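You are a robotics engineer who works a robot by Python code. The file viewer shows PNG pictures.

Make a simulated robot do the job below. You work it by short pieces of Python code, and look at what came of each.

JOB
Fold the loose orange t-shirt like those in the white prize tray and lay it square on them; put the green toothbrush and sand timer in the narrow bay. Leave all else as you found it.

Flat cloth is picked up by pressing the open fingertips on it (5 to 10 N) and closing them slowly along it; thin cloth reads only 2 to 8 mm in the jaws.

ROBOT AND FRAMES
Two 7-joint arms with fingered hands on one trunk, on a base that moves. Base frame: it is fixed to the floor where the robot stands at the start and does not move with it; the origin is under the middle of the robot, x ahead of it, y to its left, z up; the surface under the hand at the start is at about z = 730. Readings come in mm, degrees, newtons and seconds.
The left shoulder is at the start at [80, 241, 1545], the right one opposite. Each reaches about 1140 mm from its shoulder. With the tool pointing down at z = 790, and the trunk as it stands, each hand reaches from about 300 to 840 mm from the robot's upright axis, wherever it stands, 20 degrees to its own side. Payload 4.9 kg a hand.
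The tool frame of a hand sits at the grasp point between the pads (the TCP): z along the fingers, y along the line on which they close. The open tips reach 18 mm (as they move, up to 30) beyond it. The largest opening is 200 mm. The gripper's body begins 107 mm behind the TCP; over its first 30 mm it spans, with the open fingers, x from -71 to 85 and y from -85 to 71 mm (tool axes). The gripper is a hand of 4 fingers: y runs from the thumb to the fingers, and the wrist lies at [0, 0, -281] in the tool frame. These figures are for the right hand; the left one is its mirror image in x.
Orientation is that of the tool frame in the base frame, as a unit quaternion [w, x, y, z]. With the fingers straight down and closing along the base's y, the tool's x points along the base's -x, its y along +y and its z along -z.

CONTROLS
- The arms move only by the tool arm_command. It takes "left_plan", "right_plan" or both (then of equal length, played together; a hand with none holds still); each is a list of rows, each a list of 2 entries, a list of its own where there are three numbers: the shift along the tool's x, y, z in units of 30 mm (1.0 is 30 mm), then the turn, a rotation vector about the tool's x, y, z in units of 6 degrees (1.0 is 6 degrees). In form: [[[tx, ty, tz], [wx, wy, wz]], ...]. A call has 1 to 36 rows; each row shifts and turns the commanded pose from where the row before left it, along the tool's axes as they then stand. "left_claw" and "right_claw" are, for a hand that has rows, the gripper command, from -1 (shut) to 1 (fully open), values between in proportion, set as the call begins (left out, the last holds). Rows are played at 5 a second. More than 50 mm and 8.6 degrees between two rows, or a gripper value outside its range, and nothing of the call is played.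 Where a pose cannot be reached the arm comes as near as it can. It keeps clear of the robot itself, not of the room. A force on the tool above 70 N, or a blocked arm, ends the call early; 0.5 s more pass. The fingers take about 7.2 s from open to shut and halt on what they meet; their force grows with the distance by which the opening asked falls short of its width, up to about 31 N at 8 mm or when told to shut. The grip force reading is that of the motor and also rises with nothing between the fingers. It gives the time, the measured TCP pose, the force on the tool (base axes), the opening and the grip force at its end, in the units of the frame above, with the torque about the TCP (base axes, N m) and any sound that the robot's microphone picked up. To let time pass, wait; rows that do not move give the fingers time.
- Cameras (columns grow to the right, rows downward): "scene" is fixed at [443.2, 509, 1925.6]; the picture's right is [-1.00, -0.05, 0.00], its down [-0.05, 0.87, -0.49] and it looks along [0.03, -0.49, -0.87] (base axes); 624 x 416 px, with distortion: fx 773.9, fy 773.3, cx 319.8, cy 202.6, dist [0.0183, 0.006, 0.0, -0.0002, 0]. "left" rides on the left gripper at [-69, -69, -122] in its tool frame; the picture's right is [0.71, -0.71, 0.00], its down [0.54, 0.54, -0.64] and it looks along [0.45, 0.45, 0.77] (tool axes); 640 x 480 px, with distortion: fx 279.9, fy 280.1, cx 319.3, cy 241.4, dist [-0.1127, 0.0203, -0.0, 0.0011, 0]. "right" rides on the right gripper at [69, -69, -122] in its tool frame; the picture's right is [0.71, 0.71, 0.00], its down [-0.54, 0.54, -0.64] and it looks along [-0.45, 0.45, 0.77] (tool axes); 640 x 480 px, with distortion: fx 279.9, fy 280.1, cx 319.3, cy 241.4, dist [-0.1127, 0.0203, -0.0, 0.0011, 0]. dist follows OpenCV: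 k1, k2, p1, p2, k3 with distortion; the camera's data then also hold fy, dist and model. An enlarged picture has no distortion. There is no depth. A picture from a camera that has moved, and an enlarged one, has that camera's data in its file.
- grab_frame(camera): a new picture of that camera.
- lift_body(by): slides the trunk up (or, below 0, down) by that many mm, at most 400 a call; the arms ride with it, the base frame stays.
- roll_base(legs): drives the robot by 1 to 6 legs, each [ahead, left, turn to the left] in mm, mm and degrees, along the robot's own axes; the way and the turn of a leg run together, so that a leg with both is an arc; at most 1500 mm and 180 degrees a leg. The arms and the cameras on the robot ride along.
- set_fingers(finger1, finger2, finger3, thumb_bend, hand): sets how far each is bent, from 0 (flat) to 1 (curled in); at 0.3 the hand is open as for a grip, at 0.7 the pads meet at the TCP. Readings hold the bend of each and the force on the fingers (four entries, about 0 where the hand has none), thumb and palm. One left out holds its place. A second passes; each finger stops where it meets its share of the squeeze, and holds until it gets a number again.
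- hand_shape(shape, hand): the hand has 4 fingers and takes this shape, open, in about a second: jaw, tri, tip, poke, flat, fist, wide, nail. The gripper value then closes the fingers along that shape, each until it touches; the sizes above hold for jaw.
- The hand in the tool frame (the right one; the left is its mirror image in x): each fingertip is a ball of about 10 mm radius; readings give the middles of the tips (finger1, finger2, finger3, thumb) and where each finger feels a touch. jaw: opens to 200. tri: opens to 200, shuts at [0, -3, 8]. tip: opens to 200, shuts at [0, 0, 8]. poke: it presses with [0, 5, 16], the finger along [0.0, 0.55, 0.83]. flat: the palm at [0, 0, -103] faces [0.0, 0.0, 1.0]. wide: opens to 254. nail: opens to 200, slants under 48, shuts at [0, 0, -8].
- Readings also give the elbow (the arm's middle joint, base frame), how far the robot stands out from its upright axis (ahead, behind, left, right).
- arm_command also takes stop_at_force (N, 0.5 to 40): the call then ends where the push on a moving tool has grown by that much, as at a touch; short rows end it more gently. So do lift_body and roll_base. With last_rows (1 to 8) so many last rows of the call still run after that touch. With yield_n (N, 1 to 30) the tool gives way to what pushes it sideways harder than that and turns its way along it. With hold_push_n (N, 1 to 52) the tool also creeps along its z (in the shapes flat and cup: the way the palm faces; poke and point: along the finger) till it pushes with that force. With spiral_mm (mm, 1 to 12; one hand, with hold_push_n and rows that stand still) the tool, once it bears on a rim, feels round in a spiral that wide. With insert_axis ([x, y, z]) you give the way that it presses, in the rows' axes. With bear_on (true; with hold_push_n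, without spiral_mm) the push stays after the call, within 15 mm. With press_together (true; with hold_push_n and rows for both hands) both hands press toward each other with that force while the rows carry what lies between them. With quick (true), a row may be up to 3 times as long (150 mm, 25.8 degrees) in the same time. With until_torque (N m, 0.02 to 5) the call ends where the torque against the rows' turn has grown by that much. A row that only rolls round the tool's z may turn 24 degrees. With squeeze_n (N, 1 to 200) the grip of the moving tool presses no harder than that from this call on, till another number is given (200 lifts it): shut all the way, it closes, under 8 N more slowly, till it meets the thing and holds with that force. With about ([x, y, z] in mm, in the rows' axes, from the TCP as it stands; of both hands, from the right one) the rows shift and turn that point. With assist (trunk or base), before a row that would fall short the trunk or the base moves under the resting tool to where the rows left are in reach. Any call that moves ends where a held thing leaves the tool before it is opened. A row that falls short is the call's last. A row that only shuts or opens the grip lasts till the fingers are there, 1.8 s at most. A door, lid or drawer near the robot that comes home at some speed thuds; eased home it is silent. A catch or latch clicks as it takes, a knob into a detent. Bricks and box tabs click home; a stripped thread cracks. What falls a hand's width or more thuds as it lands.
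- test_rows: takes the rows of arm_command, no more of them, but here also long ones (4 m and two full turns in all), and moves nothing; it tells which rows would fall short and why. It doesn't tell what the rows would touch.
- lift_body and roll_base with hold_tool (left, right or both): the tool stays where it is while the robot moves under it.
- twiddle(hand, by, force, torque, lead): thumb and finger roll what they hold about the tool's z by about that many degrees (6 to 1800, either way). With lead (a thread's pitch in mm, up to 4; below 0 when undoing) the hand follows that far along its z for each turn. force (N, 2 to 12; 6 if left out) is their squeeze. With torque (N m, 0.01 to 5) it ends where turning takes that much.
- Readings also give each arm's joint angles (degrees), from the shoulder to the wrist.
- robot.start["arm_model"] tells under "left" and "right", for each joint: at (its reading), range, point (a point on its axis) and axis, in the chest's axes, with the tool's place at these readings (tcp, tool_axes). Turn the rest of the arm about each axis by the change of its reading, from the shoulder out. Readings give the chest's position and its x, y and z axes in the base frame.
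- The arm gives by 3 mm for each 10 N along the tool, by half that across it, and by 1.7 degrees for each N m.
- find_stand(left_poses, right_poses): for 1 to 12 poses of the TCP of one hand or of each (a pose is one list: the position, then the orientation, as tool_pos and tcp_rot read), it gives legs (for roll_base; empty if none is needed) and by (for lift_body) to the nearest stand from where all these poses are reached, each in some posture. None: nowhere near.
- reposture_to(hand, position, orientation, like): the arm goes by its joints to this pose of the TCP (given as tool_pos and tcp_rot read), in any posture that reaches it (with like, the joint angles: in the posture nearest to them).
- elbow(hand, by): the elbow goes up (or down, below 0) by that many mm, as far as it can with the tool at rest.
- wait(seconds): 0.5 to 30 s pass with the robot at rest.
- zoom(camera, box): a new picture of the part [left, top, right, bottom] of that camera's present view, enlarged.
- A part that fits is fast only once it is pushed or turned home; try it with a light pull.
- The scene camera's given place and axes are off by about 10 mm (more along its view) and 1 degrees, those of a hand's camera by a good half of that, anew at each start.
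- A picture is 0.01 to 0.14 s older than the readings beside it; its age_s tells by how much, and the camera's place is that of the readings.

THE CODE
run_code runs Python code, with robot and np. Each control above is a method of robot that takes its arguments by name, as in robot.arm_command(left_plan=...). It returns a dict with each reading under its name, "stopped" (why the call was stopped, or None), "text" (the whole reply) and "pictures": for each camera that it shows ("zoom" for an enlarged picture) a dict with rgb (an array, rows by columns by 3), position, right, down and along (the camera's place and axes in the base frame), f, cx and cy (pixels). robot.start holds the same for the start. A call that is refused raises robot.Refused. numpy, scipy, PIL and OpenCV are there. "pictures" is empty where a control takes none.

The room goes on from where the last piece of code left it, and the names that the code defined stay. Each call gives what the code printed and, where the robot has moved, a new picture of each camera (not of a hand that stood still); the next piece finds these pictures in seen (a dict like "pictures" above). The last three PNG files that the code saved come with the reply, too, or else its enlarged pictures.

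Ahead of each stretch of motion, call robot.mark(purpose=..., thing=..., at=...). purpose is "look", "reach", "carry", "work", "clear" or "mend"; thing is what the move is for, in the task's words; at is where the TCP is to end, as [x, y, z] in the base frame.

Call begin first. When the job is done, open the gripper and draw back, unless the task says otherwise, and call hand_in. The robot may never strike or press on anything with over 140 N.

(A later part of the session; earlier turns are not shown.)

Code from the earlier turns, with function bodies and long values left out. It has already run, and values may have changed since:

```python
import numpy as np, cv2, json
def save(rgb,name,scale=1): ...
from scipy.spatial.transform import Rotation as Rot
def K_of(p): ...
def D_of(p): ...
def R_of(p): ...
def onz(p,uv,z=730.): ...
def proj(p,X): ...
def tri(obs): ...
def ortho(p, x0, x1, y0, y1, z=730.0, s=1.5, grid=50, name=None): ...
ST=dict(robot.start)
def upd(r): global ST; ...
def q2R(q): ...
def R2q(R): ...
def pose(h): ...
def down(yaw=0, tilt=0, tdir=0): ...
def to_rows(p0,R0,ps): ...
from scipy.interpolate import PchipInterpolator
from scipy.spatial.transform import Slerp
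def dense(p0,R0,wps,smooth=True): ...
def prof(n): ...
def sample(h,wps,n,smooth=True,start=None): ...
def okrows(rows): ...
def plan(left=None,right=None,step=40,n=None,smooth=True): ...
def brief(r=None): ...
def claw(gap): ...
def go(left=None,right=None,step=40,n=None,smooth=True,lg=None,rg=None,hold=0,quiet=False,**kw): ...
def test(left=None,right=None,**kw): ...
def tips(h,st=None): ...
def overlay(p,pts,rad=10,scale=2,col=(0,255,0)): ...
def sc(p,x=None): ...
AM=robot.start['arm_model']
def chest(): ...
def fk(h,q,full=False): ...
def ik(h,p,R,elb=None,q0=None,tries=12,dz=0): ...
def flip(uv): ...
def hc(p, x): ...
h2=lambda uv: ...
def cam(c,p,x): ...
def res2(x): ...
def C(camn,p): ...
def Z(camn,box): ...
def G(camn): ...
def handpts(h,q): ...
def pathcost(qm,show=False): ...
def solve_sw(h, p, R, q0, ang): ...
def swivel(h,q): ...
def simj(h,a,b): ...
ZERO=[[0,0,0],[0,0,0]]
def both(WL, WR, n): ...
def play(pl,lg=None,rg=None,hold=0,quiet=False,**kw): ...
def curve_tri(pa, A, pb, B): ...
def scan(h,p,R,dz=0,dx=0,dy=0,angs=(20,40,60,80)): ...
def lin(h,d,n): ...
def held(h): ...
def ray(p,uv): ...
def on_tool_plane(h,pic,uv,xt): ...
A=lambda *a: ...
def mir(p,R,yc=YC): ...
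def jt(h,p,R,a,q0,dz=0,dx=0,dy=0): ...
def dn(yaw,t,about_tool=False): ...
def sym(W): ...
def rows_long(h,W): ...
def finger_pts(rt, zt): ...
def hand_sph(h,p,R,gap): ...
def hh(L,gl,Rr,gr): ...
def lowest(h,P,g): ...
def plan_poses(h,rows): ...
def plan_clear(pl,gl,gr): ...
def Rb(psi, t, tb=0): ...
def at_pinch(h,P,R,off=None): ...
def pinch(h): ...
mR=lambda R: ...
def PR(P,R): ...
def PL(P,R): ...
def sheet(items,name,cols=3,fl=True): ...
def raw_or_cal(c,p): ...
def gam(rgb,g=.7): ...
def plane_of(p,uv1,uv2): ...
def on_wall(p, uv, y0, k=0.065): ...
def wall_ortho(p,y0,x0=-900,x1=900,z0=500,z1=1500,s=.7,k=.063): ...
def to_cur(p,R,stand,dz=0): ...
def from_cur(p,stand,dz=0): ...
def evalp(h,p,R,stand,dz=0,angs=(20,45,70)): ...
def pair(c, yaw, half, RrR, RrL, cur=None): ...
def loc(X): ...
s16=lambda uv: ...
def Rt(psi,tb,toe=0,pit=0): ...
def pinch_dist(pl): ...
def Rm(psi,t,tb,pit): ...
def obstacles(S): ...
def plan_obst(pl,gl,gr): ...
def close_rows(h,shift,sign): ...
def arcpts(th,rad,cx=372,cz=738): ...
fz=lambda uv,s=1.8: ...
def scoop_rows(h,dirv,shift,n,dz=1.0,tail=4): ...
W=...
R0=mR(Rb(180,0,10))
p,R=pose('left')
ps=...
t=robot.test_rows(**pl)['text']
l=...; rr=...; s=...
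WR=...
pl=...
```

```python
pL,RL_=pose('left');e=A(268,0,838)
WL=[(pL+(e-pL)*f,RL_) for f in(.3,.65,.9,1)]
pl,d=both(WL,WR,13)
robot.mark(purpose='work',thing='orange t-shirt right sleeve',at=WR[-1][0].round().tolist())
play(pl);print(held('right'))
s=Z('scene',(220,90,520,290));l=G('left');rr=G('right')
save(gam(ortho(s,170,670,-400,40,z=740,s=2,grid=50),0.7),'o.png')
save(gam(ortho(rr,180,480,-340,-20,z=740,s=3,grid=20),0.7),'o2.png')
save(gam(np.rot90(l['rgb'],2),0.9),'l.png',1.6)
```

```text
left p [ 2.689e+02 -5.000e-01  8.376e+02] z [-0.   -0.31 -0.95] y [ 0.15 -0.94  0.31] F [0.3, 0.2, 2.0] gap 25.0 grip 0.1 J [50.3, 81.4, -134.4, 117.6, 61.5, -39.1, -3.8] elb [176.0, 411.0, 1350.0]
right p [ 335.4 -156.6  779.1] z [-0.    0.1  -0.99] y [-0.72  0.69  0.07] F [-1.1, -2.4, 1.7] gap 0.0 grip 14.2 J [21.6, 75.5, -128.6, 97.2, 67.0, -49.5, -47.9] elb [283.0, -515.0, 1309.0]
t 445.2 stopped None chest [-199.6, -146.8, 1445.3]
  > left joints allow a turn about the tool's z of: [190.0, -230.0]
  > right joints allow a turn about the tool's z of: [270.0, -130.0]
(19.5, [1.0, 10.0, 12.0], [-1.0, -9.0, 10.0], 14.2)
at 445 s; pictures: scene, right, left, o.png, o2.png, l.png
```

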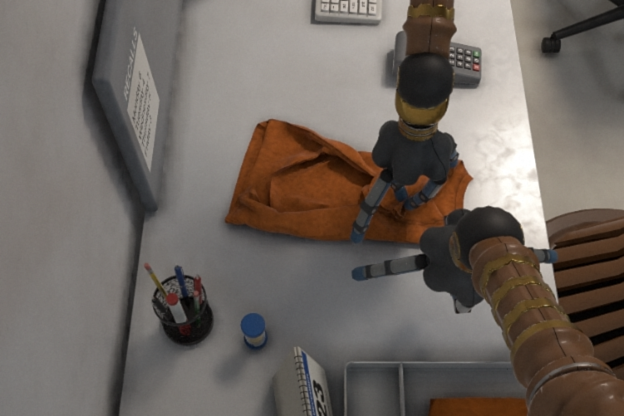

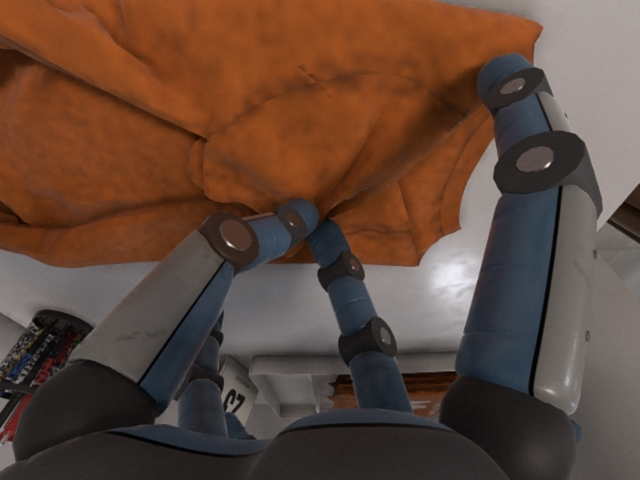

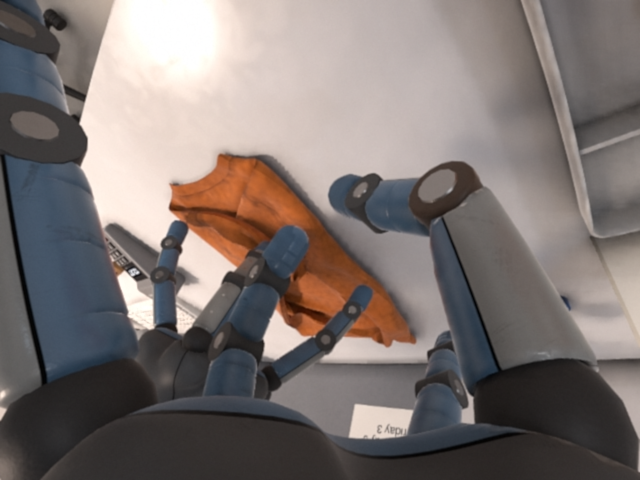

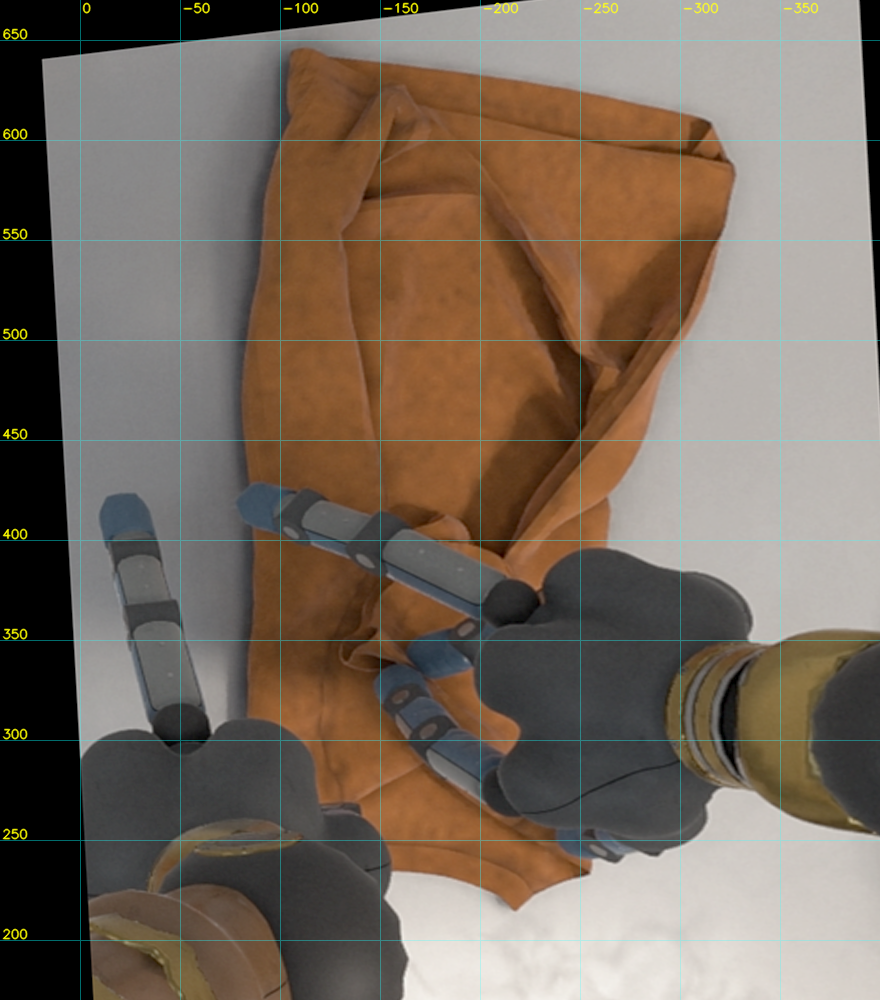

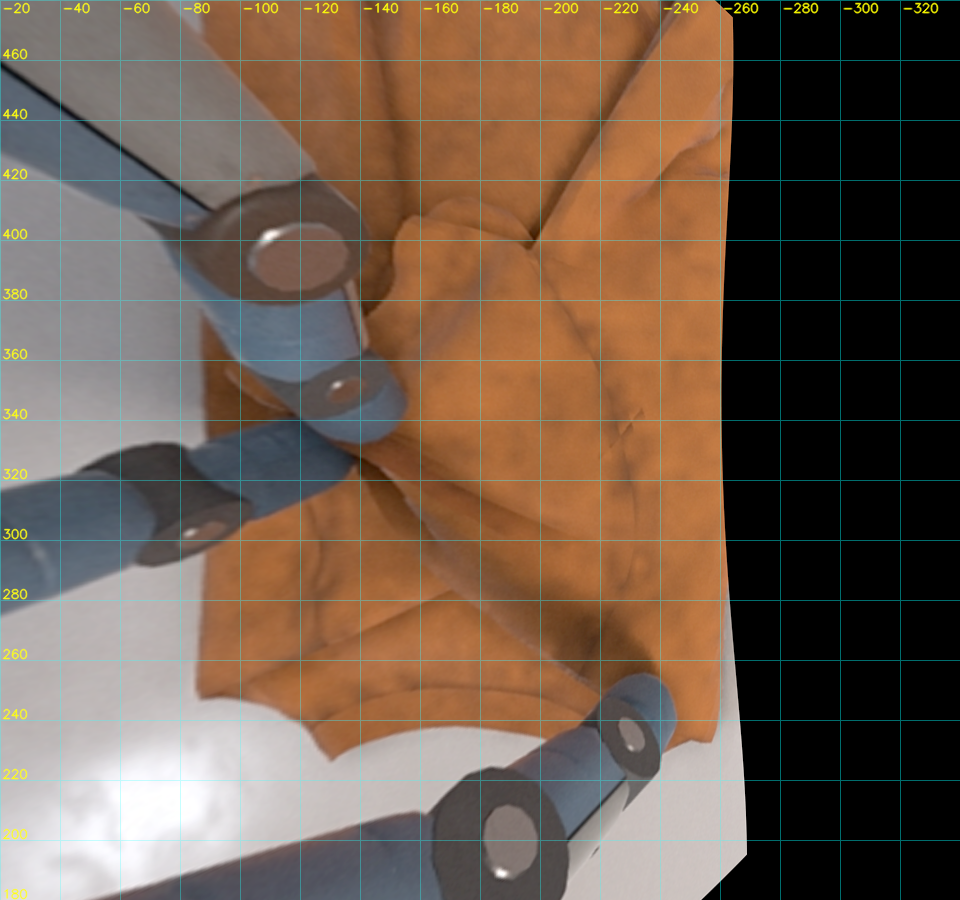

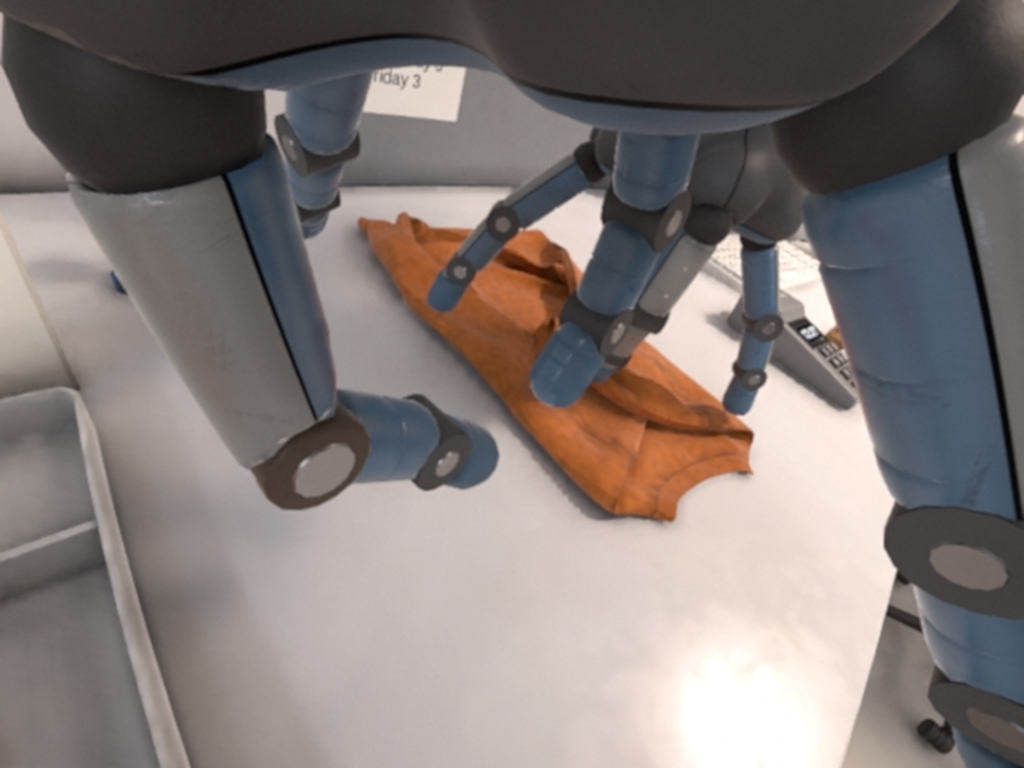

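```python
R0=Rb(226,0,5);oc=(0,0,8)
go(right=[at_pinch('right',(335,-152,755),R0)],n=2,quiet=True)
p,R=pose('right');u=A(-0.72,0.69,0)
ps=[(p+u*2.5*(i+1),R) for i in range(4)]+[(p+u*13+A(0,2,8),R),(p+u*12+A(0,2,28),R)]
robot.mark(purpose='clear',thing='orange t-shirt right sleeve',at=(p+A(0,0,50)).round().tolist())
pl={'right_plan':to_rows(p,R,ps)}
print(min(plan_clear(pl,25,32)))
RH=Rb(193,0,3)
# continue in the same call toward the hem corner
P1=ps[-1][0];tgt=at_pinch('right',(578,-314,790),RH,off=oc)[0]
way=PchipInterpolator([0,.15,.55,1],np.array([P1,P1+A(18,-14,24),(P1+tgt)/2+A(0,0,32),tgt]))
sl=Slerp([0,1],Rot.concatenate([R,RH]))
ts=[.08,.18,.30,.42,.54,.66,.77,.87,.95,1]
ps+=[(way(t_),sl(t_)) for t_ in ts]
pl={'right_plan':to_rows(p,R,ps)}
print(okrows(pl['right_plan']),min(plan_clear(pl,25,32)),plan_obst(pl,25,32))
t=robot.test_rows(**pl)['text'];print(t)
if t.startswith('every row') and okrows(pl['right_plan']):
    play({'right_plan':pl['right_plan'][:7]},rg=32,quiet=True)
    robot.mark(purpose='reach',thing='orange t-shirt right hem corner',at=[578,-314,755])
    p,R=pose('right');play({'right_plan':to_rows(p,R,ps[7:])})
    s=Z('scene',(220,90,520,290));rr=G('right')
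    save(gam(ortho(s,170,670,-400,40,z=740,s=2,grid=50),0.7),'o.png')
    save(gam(ortho(rr,460,660,-380,-180,z=736,s=4.5,grid=20),0.7),'o2.png')
    save(gam(np.rot90(rr['rgb'],2),0.7),'r.png',1.6)
```

```text
(41, 'f2', 'palm')
True (41, 'f2', 'palm') {'right': {'back': 18, 'table': 14}}
every row is in reach
right fingertips at the last pose, as now bent (base frame): [[466.0, -340.0, 790.0], [576.0, -304.0, 786.0], [691.0, -288.0, 793.0], [580.0, -322.0, 787.0]]
left p [268.8  -1.  837.8] z [-0.   -0.31 -0.95] y [ 0.15 -0.94  0.31] F [0.4, 0.3, 1.9] gap 25.0 grip 0.0 J [50.0, 81.8, -134.7, 117.8, 61.4, -38.7, -3.2] elb [178.0, 410.0, 1352.0]
right p [ 578.3 -315.5  797. ] z [ 0.    0.05 -1.  ] y [-0.22  0.97  0.05] F [-1.2, -2.3, 0.4] gap 32.0 grip 0.1 J [23.5, 73.2, -117.1, 58.8, 91.1, -56.4, -64.5] elb [276.0, -524.0, 1298.0]
t 451.4 stopped None chest [-198.8, -147.4, 1445.1]
  > right joints allow a turn about the tool's z of: [240.0, -100.0]
at 451 s; pictures: scene, right, o.png, o2.png, r.png
```

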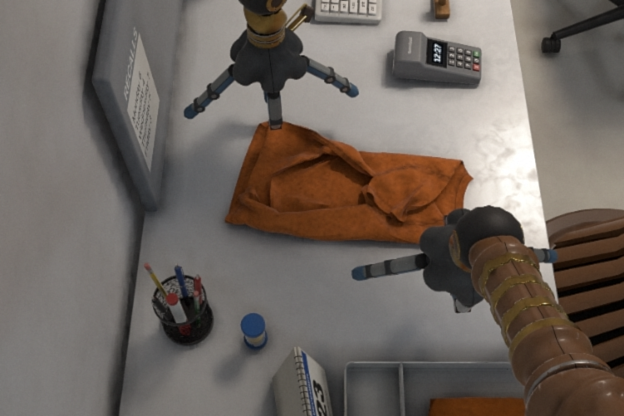

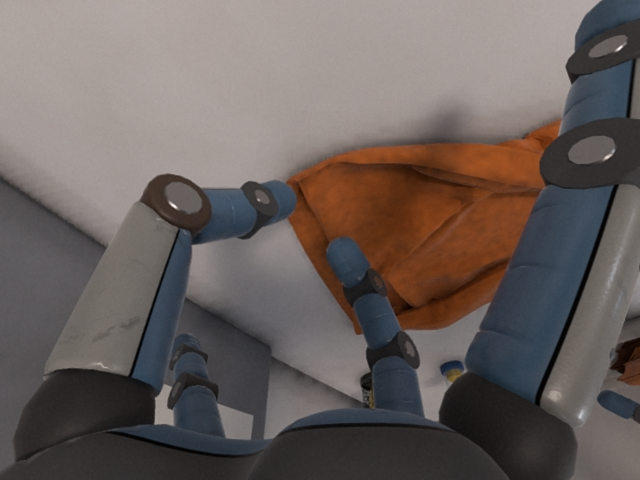

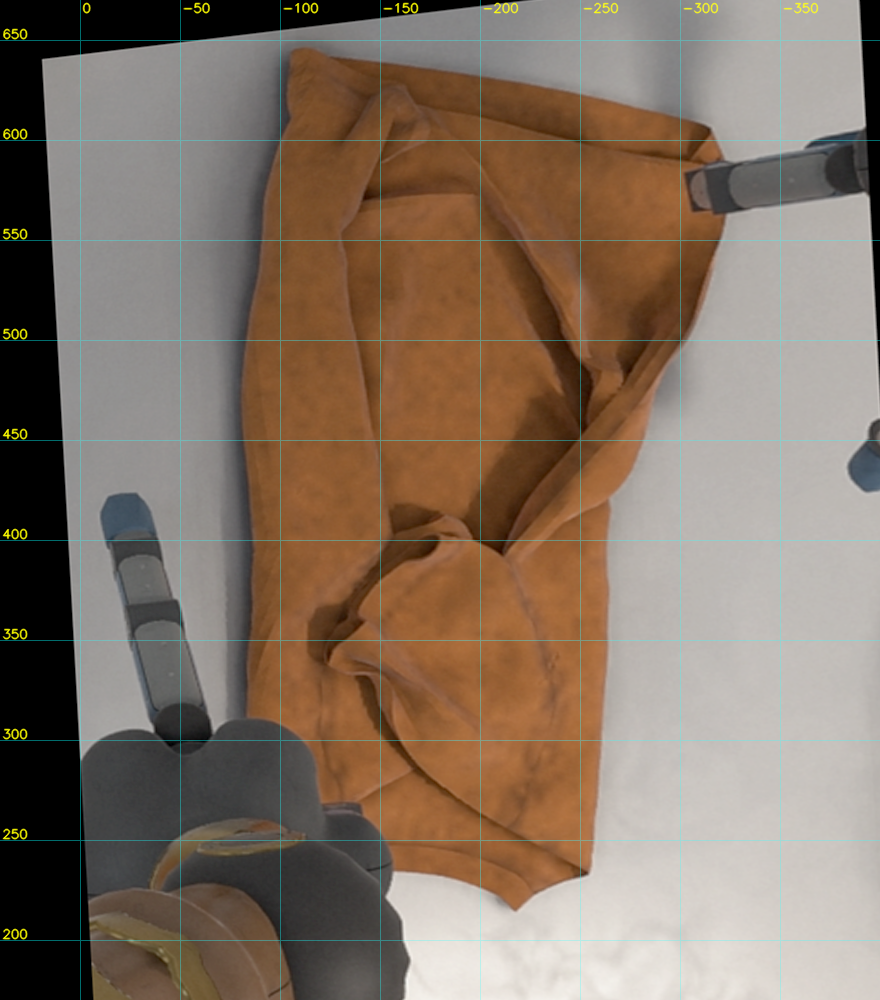

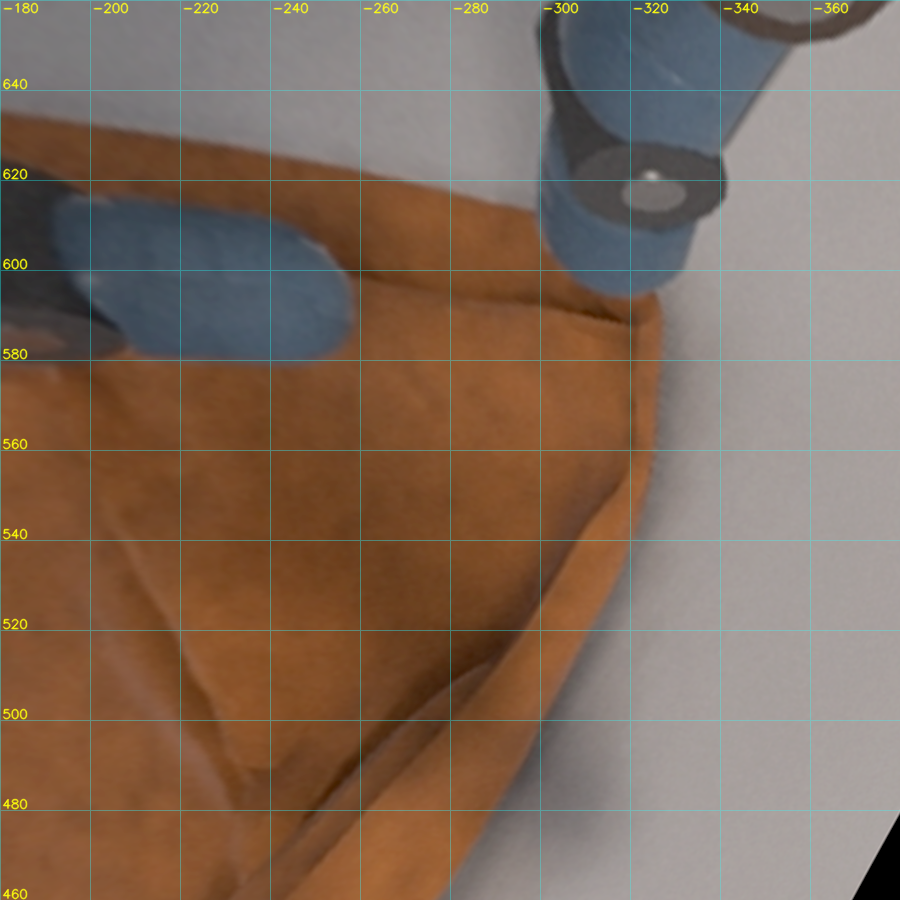

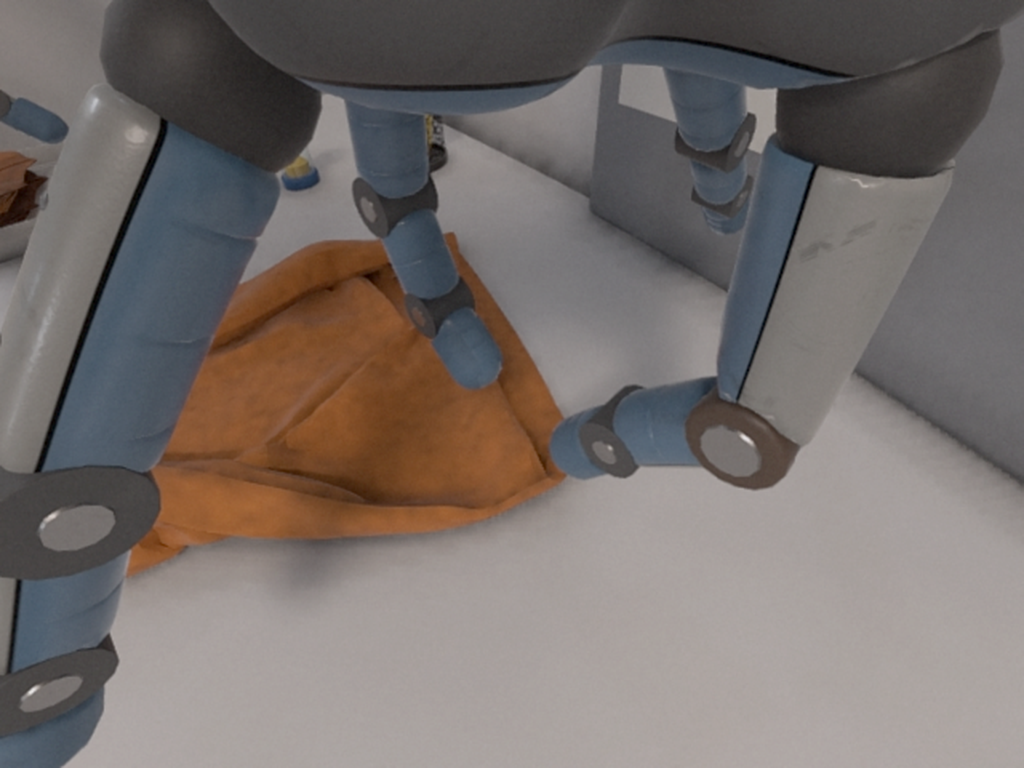

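```python
def table_pinch(h,P,R,sign,shift=10,z0=753.5,push=7,n=4,sq=14):
    p=at_pinch(h,(P[0],P[1],z0-8),R,off=(0,0,8))
    go(**{h:[p]},n=n,quiet=True)
    r=upd(robot.arm_command(**{h+'_plan':[ZERO]*5},hold_push_n=push))
    print('pressed',ST[h+'_ft_force'],tips(h)[[1,3]].round(1).tolist())
    if ST[h+'_ft_force'][2]<3.5:
        r=upd(robot.arm_command(**{h+'_plan':[ZERO]*4},hold_push_n=push));print('pressed',ST[h+'_ft_force'],tips(h)[[1,3]].round(1).tolist())
    r=upd(robot.arm_command(**{h+'_plan':close_rows(h,shift,sign),h+'_claw':-1},hold_push_n=push,squeeze_n=sq))
    print(held(h),pinch(h).round(1),ST[h+'_ft_force'],r['stopped'])
table_pinch('right',(577,-314),Rb(193,0,2),+1,shift=8,z0=752)
zr=Z('right',(170,90,470,315));save(gam(np.rot90(zr['rgb'],2),0.7),'zr.png',1.4)
zs=Z('scene',(215,95,365,195));save(gam(zs['rgb'],0.65),'zs.png',1.6)
```

```text
pressed [-0.2, -1.0, 6.4] [[571.6, -288.6, 742.9], [582.6, -338.8, 741.5]]
(17.8, [-0.0, 11.0, 8.0], [-0.0, -6.0, 9.0], 14.2) [ 576.  -302.8  742.3] [0.3, -1.1, 5.6] None
at 456 s; pictures: scene, right, zr.png, zs.png
```

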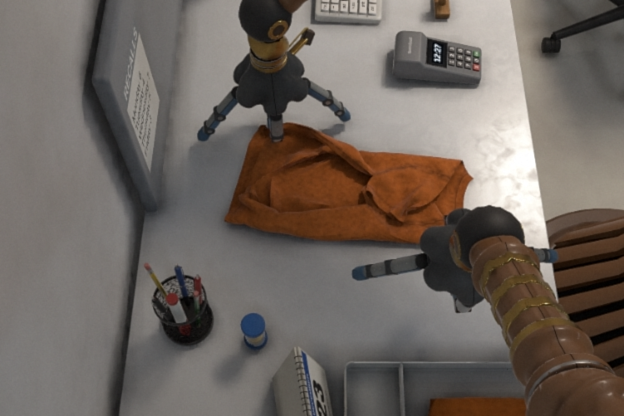

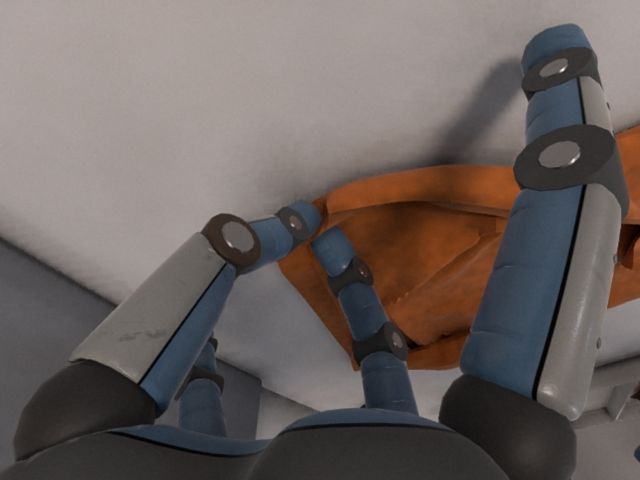

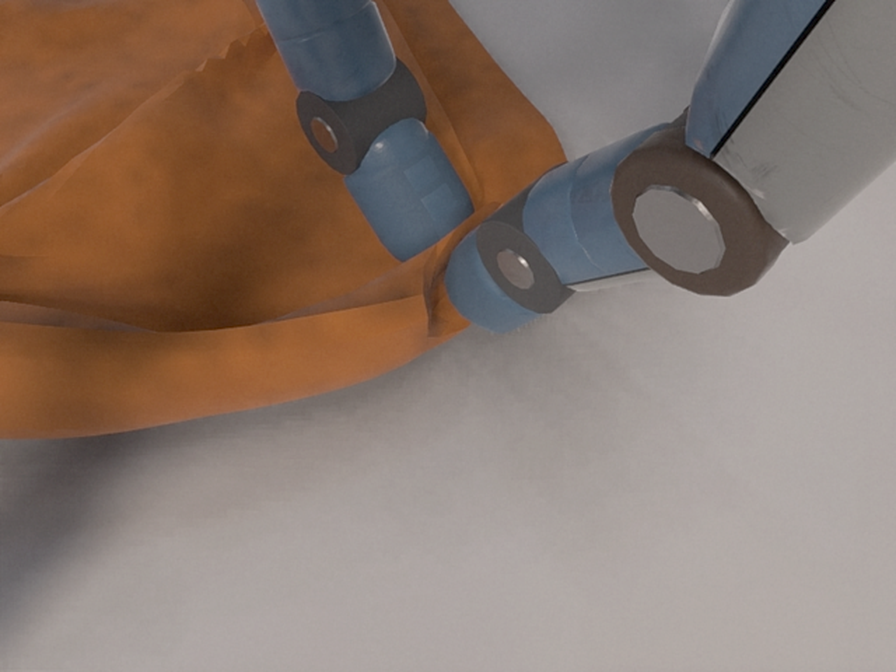

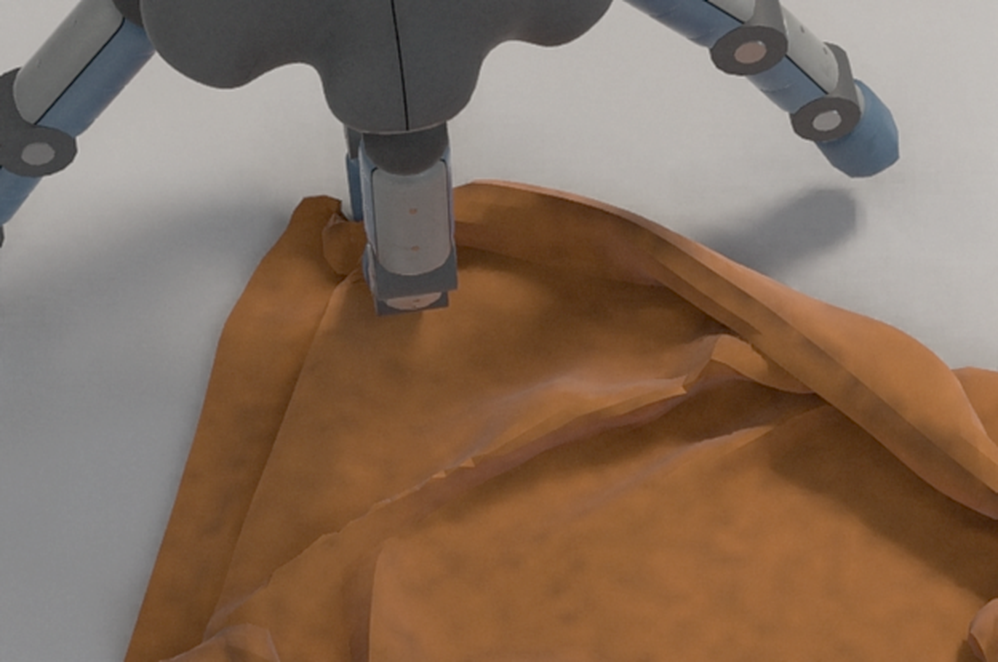

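```python
W=[at_pinch('right',(586,-301,765),Rb(193,0,2)),at_pinch('right',(599,-274,787),Rb(196,0,3)),at_pinch('right',(610,-244,781),Rb(200,0,3)),at_pinch('right',(615,-228,761),Rb(203,0,3))]
pl=plan(right=W,n=11)
print(plan_obst(pl,25,0))
t=robot.test_rows(**pl)['text'];print(t)
if t.startswith('every row'):
    robot.mark(purpose='work',thing='orange t-shirt right hem corner',at=W[-1][0].round().tolist())
    play(pl);print(held('right'))
    s=Z('scene',(220,90,520,290));rr=G('right')
    save(gam(ortho(s,170,670,-400,40,z=742,s=2,grid=50),0.7),'o.png')
    save(gam(ortho(rr,440,670,-320,-60,z=742,s=3.8,grid=20),0.7),'o2.png')
    save(gam(np.rot90(rr['rgb'],2),0.7),'r.png',1.6)
```

```text
{'right': {'back': 15, 'table': 6}}
every row is in reach
right fingertips at the last pose, as now bent (base frame): [[495.0, -282.0, 766.0], [610.0, -220.0, 760.0], [733.0, -181.0, 770.0], [617.0, -237.0, 758.0]]
left p [ 2.687e+02 -8.000e-01  8.382e+02] z [-0.   -0.31 -0.95] y [ 0.15 -0.94  0.31] F [0.9, -0.1, 1.0] gap 25.0 grip 0.1 J [50.0, 81.8, -134.6, 117.9, 61.4, -38.7, -3.2] elb [178.0, 410.0, 1352.0]
right p [ 614.7 -230.8  767.7] z [-0.    0.05 -1.  ] y [-0.38  0.92  0.04] F [-0.1, -0.3, 0.0] gap 0.0 grip 13.5 J [6.4, 67.0, -110.1, 34.1, 95.5, -58.4, -82.8] elb [282.0, -395.0, 1257.0]
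t 459.6 stopped None chest [-198.9, -146.7, 1444.9]
  > right joints allow a turn about the tool's z of: [260.0, -80.0]
(17.8, [-0.0, 11.0, 8.0], [-0.0, -6.0, 9.0], 13.5)
at 460 s; pictures: scene, right, o.png, o2.png, r.png
```

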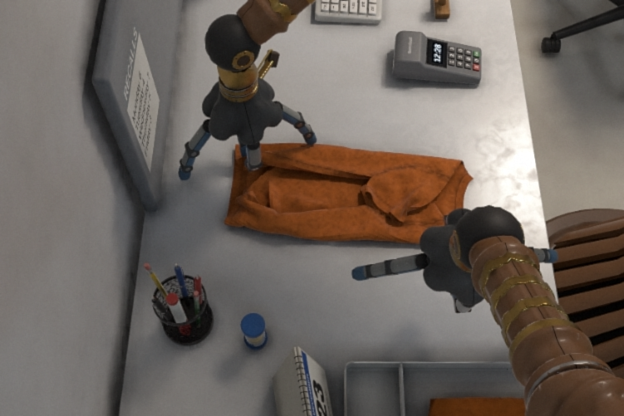

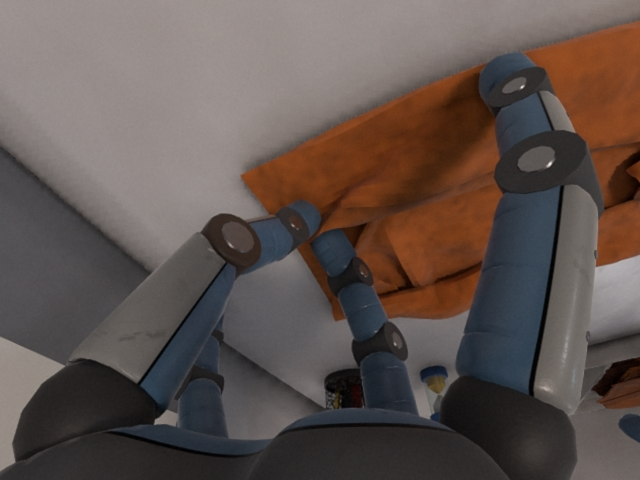

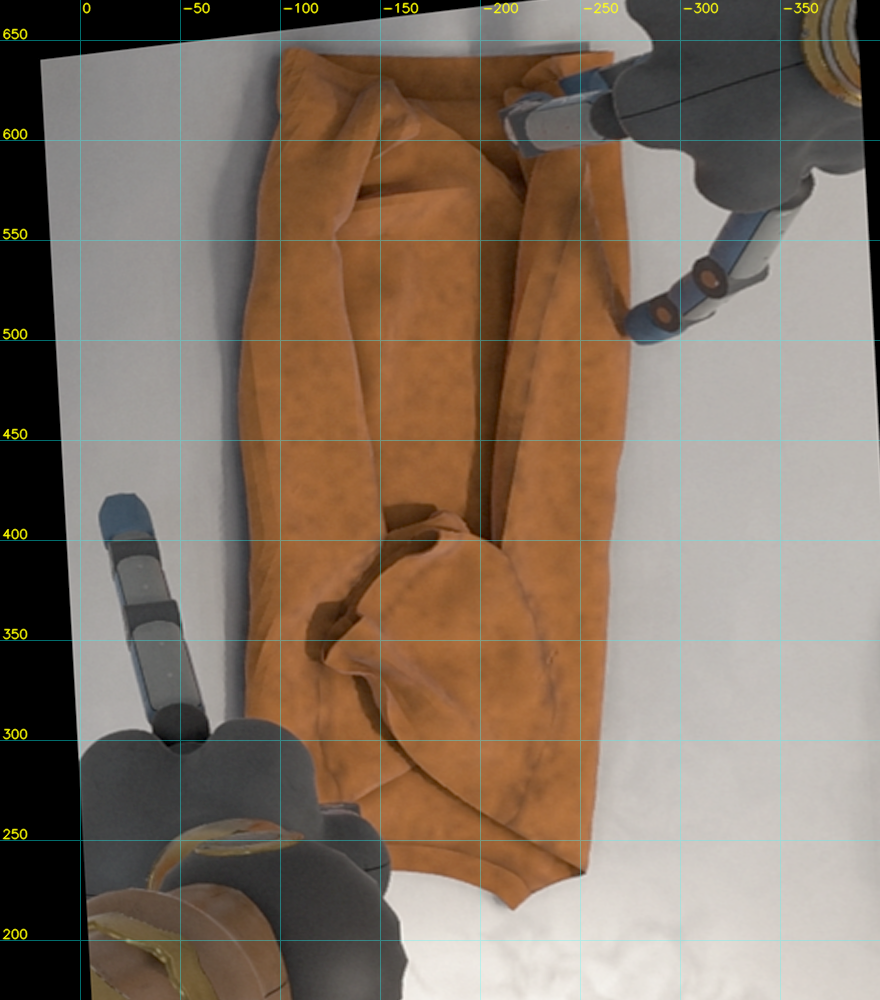

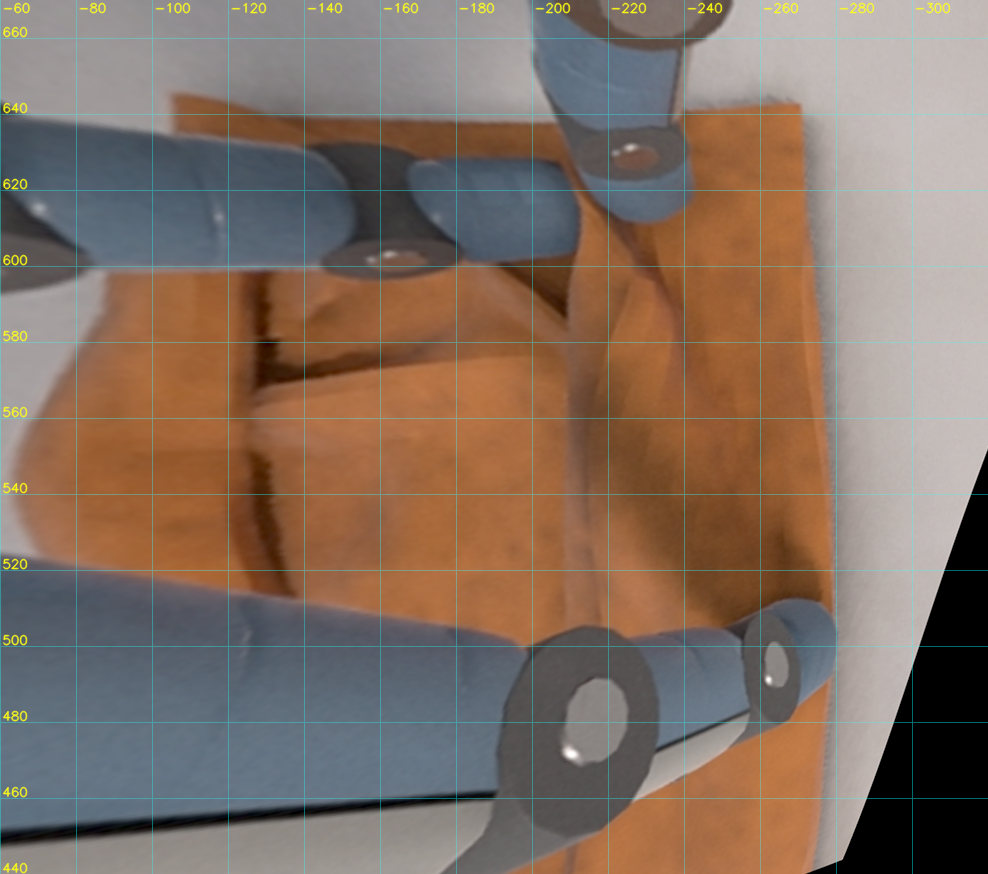

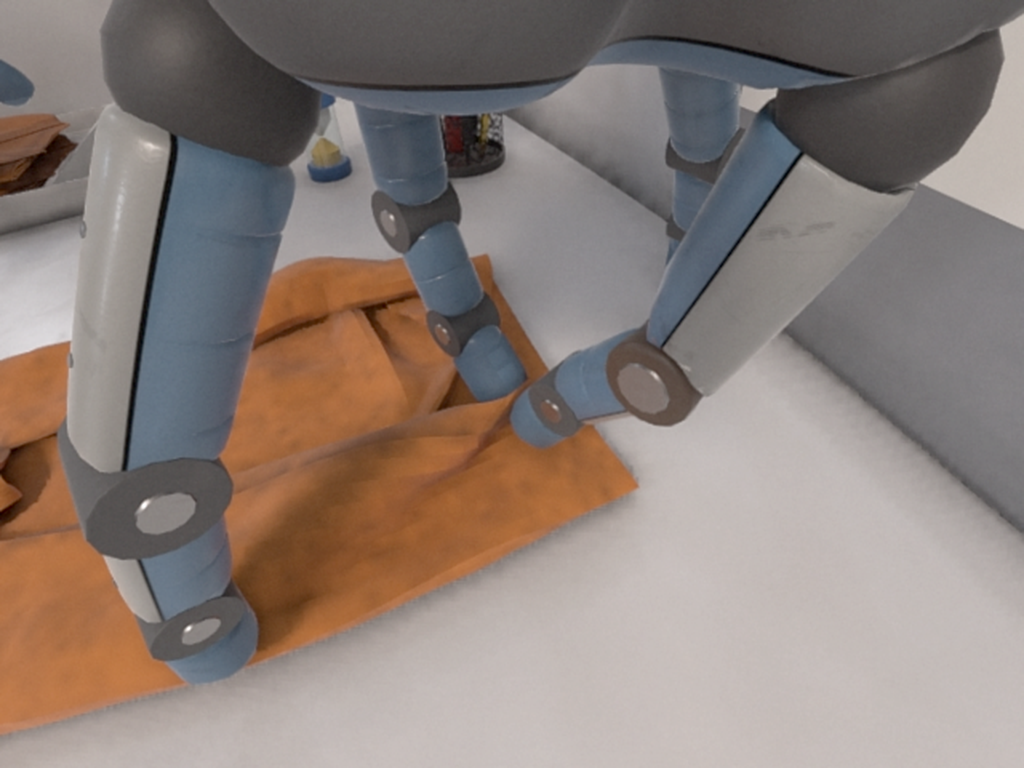

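```python
R0=Rb(203,0,3);oc=(0,0,8)
go(right=[at_pinch('right',(615,-217,755),R0)],n=2,quiet=True)
p,R=pose('right');u=A(-0.2,0.98,0)
ps=[(p+u*2.5*(i+1),R) for i in range(4)]+[(p+u*19+A(0,0,4),R),(p+u*27+A(0,0,13),R),(p+u*28+A(-6,0,32),R)]
RH=Rb(176,0,12)
P1=ps[-1][0];tgt=at_pinch('right',(290,-290,815),RH,off=oc)[0]
way=PchipInterpolator([0,.12,.55,1],np.array([P1,P1+A(-26,-12,22),(P1+tgt)/2+A(0,0,22),tgt]))
sl=Slerp([0,1],Rot.concatenate([R,RH]))
ts=[.08,.18,.30,.42,.54,.66,.77,.87,.95,1]
ps+=[(way(t_),sl(t_)) for t_ in ts]
pl={'right_plan':to_rows(p,R,ps)}
print(okrows(pl['right_plan']),min(plan_clear(pl,25,22)),plan_obst(pl,25,22))
t=robot.test_rows(**pl)['text'];print(t)
if t.startswith('every row') and okrows(pl['right_plan']):
    robot.mark(purpose='clear',thing='orange t-shirt right hem corner',at=tgt.round().tolist())
    play(pl,rg=22)
    s=Z('scene',(220,90,520,290));rr=G('right');l=G('left')
    save(gam(ortho(s,170,670,-400,40,z=742,s=2,grid=50),0.7),'o.png')
    save(gam(np.rot90(rr['rgb'],2),0.7),'r.png',1.6);save(gam(np.rot90(l['rgb'],2),0.9),'l.png',1.6)
import linecache
ks=[k for k in linecache.cache if k.startswith('code')]
print(len(ks))
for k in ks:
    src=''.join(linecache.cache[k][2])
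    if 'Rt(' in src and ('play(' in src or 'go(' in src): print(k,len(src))
```

```text
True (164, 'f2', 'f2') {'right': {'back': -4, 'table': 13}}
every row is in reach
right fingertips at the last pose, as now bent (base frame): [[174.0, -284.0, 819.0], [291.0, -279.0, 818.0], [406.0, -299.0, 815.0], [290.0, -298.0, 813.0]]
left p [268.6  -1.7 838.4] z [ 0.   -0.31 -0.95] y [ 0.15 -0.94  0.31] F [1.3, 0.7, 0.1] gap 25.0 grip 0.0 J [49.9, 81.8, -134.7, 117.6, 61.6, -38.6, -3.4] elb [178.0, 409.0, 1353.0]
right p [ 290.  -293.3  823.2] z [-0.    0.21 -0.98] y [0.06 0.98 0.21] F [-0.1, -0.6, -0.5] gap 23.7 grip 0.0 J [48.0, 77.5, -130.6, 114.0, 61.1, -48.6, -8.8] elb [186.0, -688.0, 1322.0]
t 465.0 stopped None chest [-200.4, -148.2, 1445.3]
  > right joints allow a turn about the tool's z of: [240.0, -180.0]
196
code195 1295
at 465 s; pictures: scene, right, o.png, r.png, l.png
```

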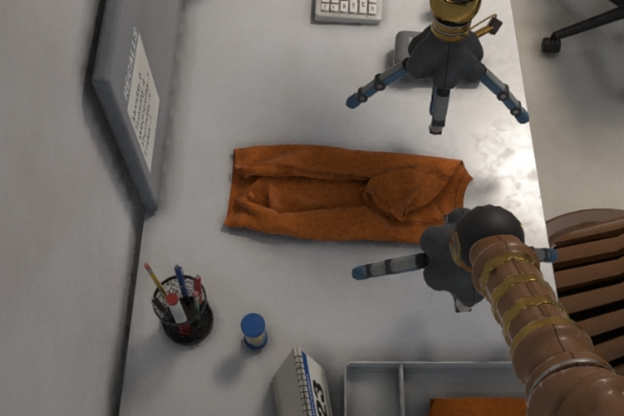

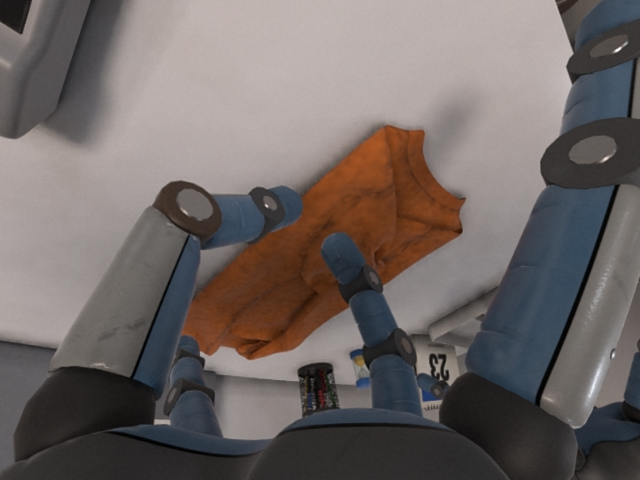

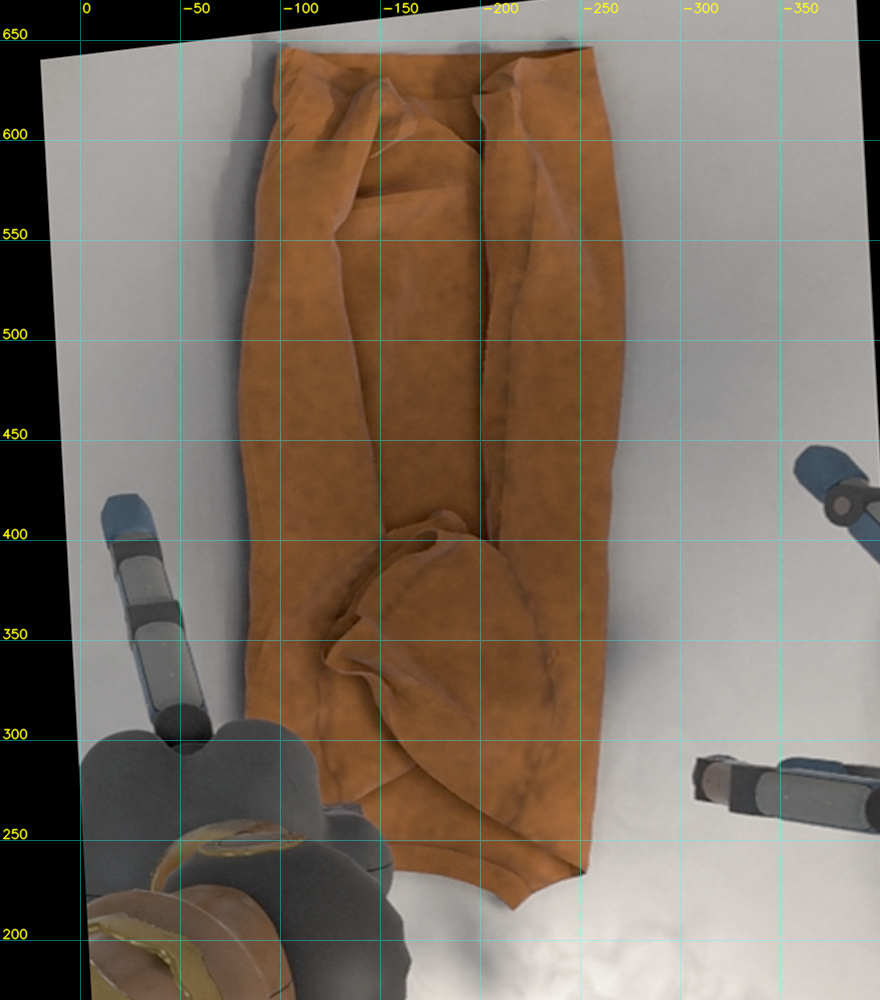

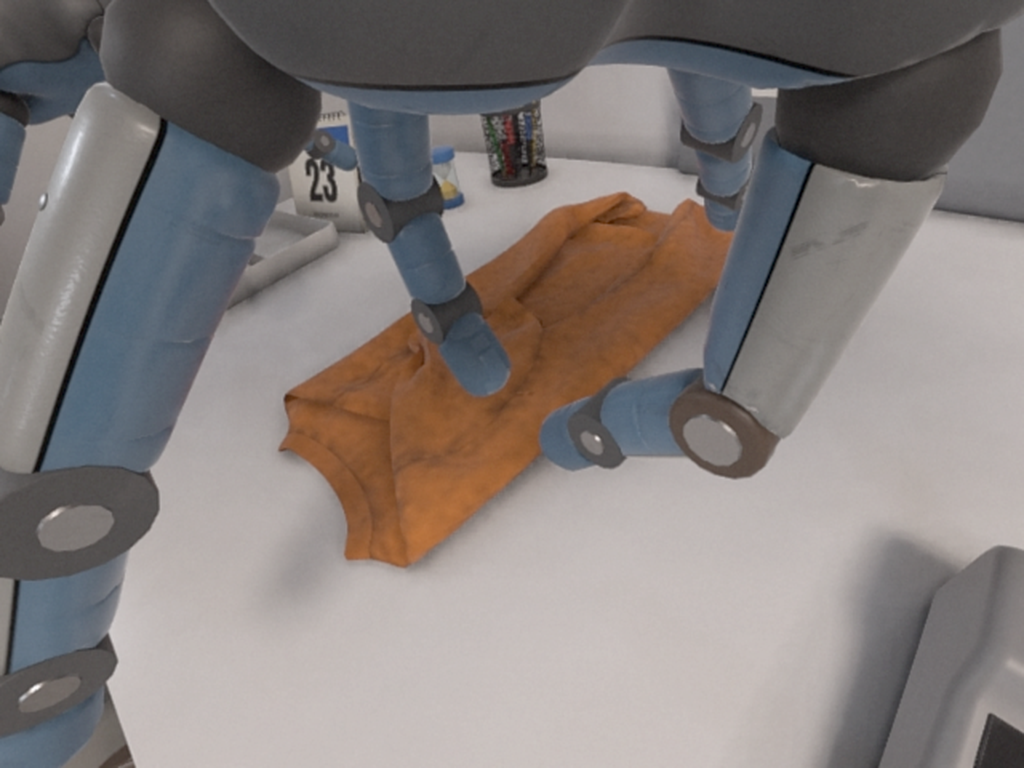

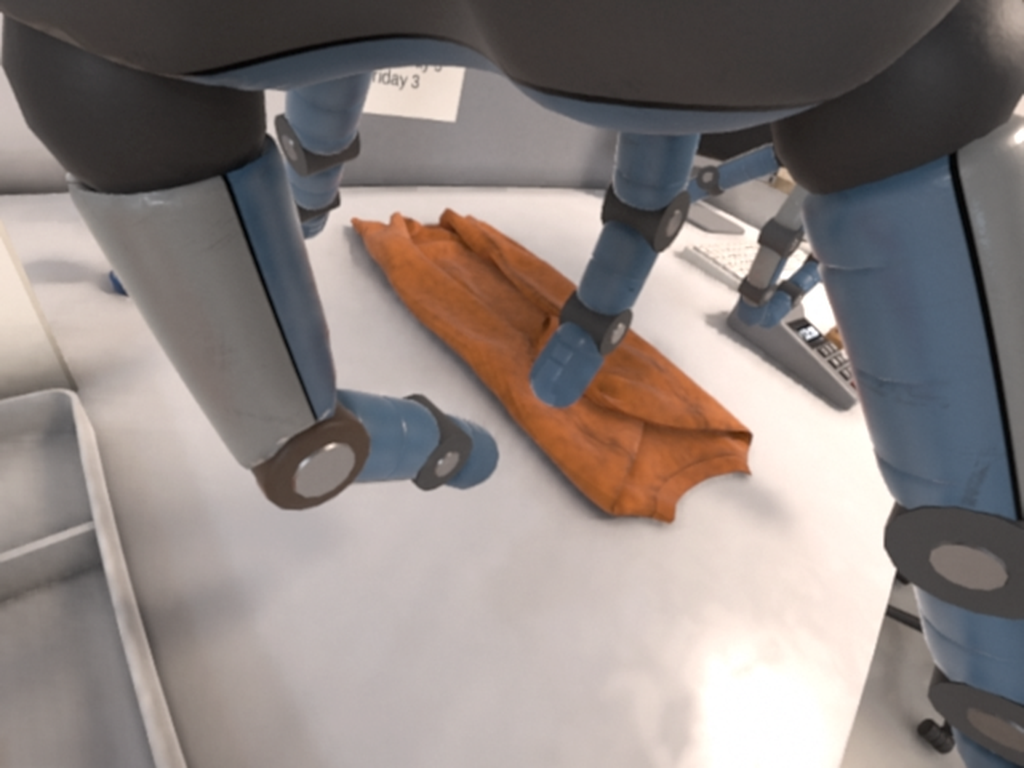

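```python
oc=(0,0,10)
def pair2(c,half,RrR,RrL=None,yaw=0,offs=None):
    RrL=RrR if RrL is None else RrL
    Zr=Rot.from_euler('z',yaw,degrees=True);c=np.array(c,float);o=[]
    for h,s,R in(('left',1,mR(RrL)),('right',-1,RrR)):
        o.append(at_pinch(h,c+Zr.apply([0,s*half,0]),Zr*R,off=offs))
    return o
for psi in (180,165,150,135,120,105,90,75,60,45,30,20,10,0):
    for tb in range(5,90,2):
        L,R=pair2((400,-172,900),69,Rt(psi,tb),offs=oc)
        c=hh(L,2,R,2)
        if c[0]>=15: break
    S=hand_sph('right',*R,2)[0]
    print(psi,'tb',tb,c,'lowest below pinch',round(900-(S[:,2]-S[:,3]).min()))
print(swivel('left',np.array(ST['left_joint angles'])),swivel('right',np.array(ST['right_joint angles'])))
print(AM['left']['range'])
```

```text
180 tb 7 (16, 'f2', 'f2') lowest below pinch 10
165 tb 5 (15, 'f2', 'f2') lowest below pinch 9
150 tb 25 (16, 's-', 's+') lowest below pinch 30
135 tb 49 (16, 's-', 's+') lowest below pinch 70
120 tb 57 (16, 's-', 's+') lowest below pinch 93
105 tb 61 (17, 's-', 's+') lowest below pinch 107
90 tb 63 (20, 's-', 's+') lowest below pinch 113
75 tb 61 (17, 's-', 's+') lowest below pinch 107
60 tb 57 (16, 's-', 's+') lowest below pinch 93
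45 tb 49 (16, 's-', 's+') lowest below pinch 70
30 tb 25 (16, 's-', 's+') lowest below pinch 30
20 tb 19 (16, 'cam', 'cam') lowest below pinch 18
10 tb 17 (21, 'cam', 'cam') lowest below pinch 12
0 tb 13 (22, 'cam', 'cam') lowest below pinch 11
111.40933152273256 105.06810684031495
[[-107.0, 107.0], [-66.0, 124.0], [-147.0, 147.0], [2.0, 147.0], [-164.0, 164.0], [-115.0, 115.0], [-172.0, 172.0]]
at 465 s; pictures: none, as the robot has not moved
```

```python
zl=Z('left',(130,120,310,255));zr=Z('right',(330,100,490,220));zs=Z('scene',(400,135,490,215))
save(gam(ortho(zr,190,330,-290,-150,z=738,s=6,grid=10),0.7),'o.png')
save(gam(ortho(zl,190,330,-190,-50,z=738,s=6,grid=10),0.9),'o2.png')
for dl,dr in ((0,0),(-8,8),(-12,12),(-15,15),(8,-8),(12,-12)):
    L=at_pinch('left',(273,-93,743),mR(Rb(180+dl,0,2)),off=(0,0,8));R=at_pinch('right',(260,-247,743),Rb(180+dr,0,2),off=(0,0,8))
    L2=(L[0]+A(0,-10,0),L[1]);R2=(R[0]+A(0,10,0),R[1])
    print(dl,dr,hh(L,24,R,24),hh(L2,0,R2,0),robot.test_rows(**plan(left=[L],right=[R]))['text'].split('\n')[0])
```

```text
0 0 (8, 'f2', 'f2') (1, 'palm', 'palm') every row is in reach
-8 8 (18, 'f2', 'f2') (6, 'palm', 'palm') every row is in reach
-12 12 (25, 'f2', 'f2') (10, 'palm', 'palm') every row is in reach
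-15 15 (31, 'f2', 'f2') (14, 'palm', 'palm') every row is in reach
8 -8 (7, 'f2', 'f2') (1, 'palm', 'palm') every row is in reach
12 -12 (10, 'f2', 'f2') (2, 'palm', 'palm') every row is in reach
at 465 s; pictures: scene, o.png, o2.png
```

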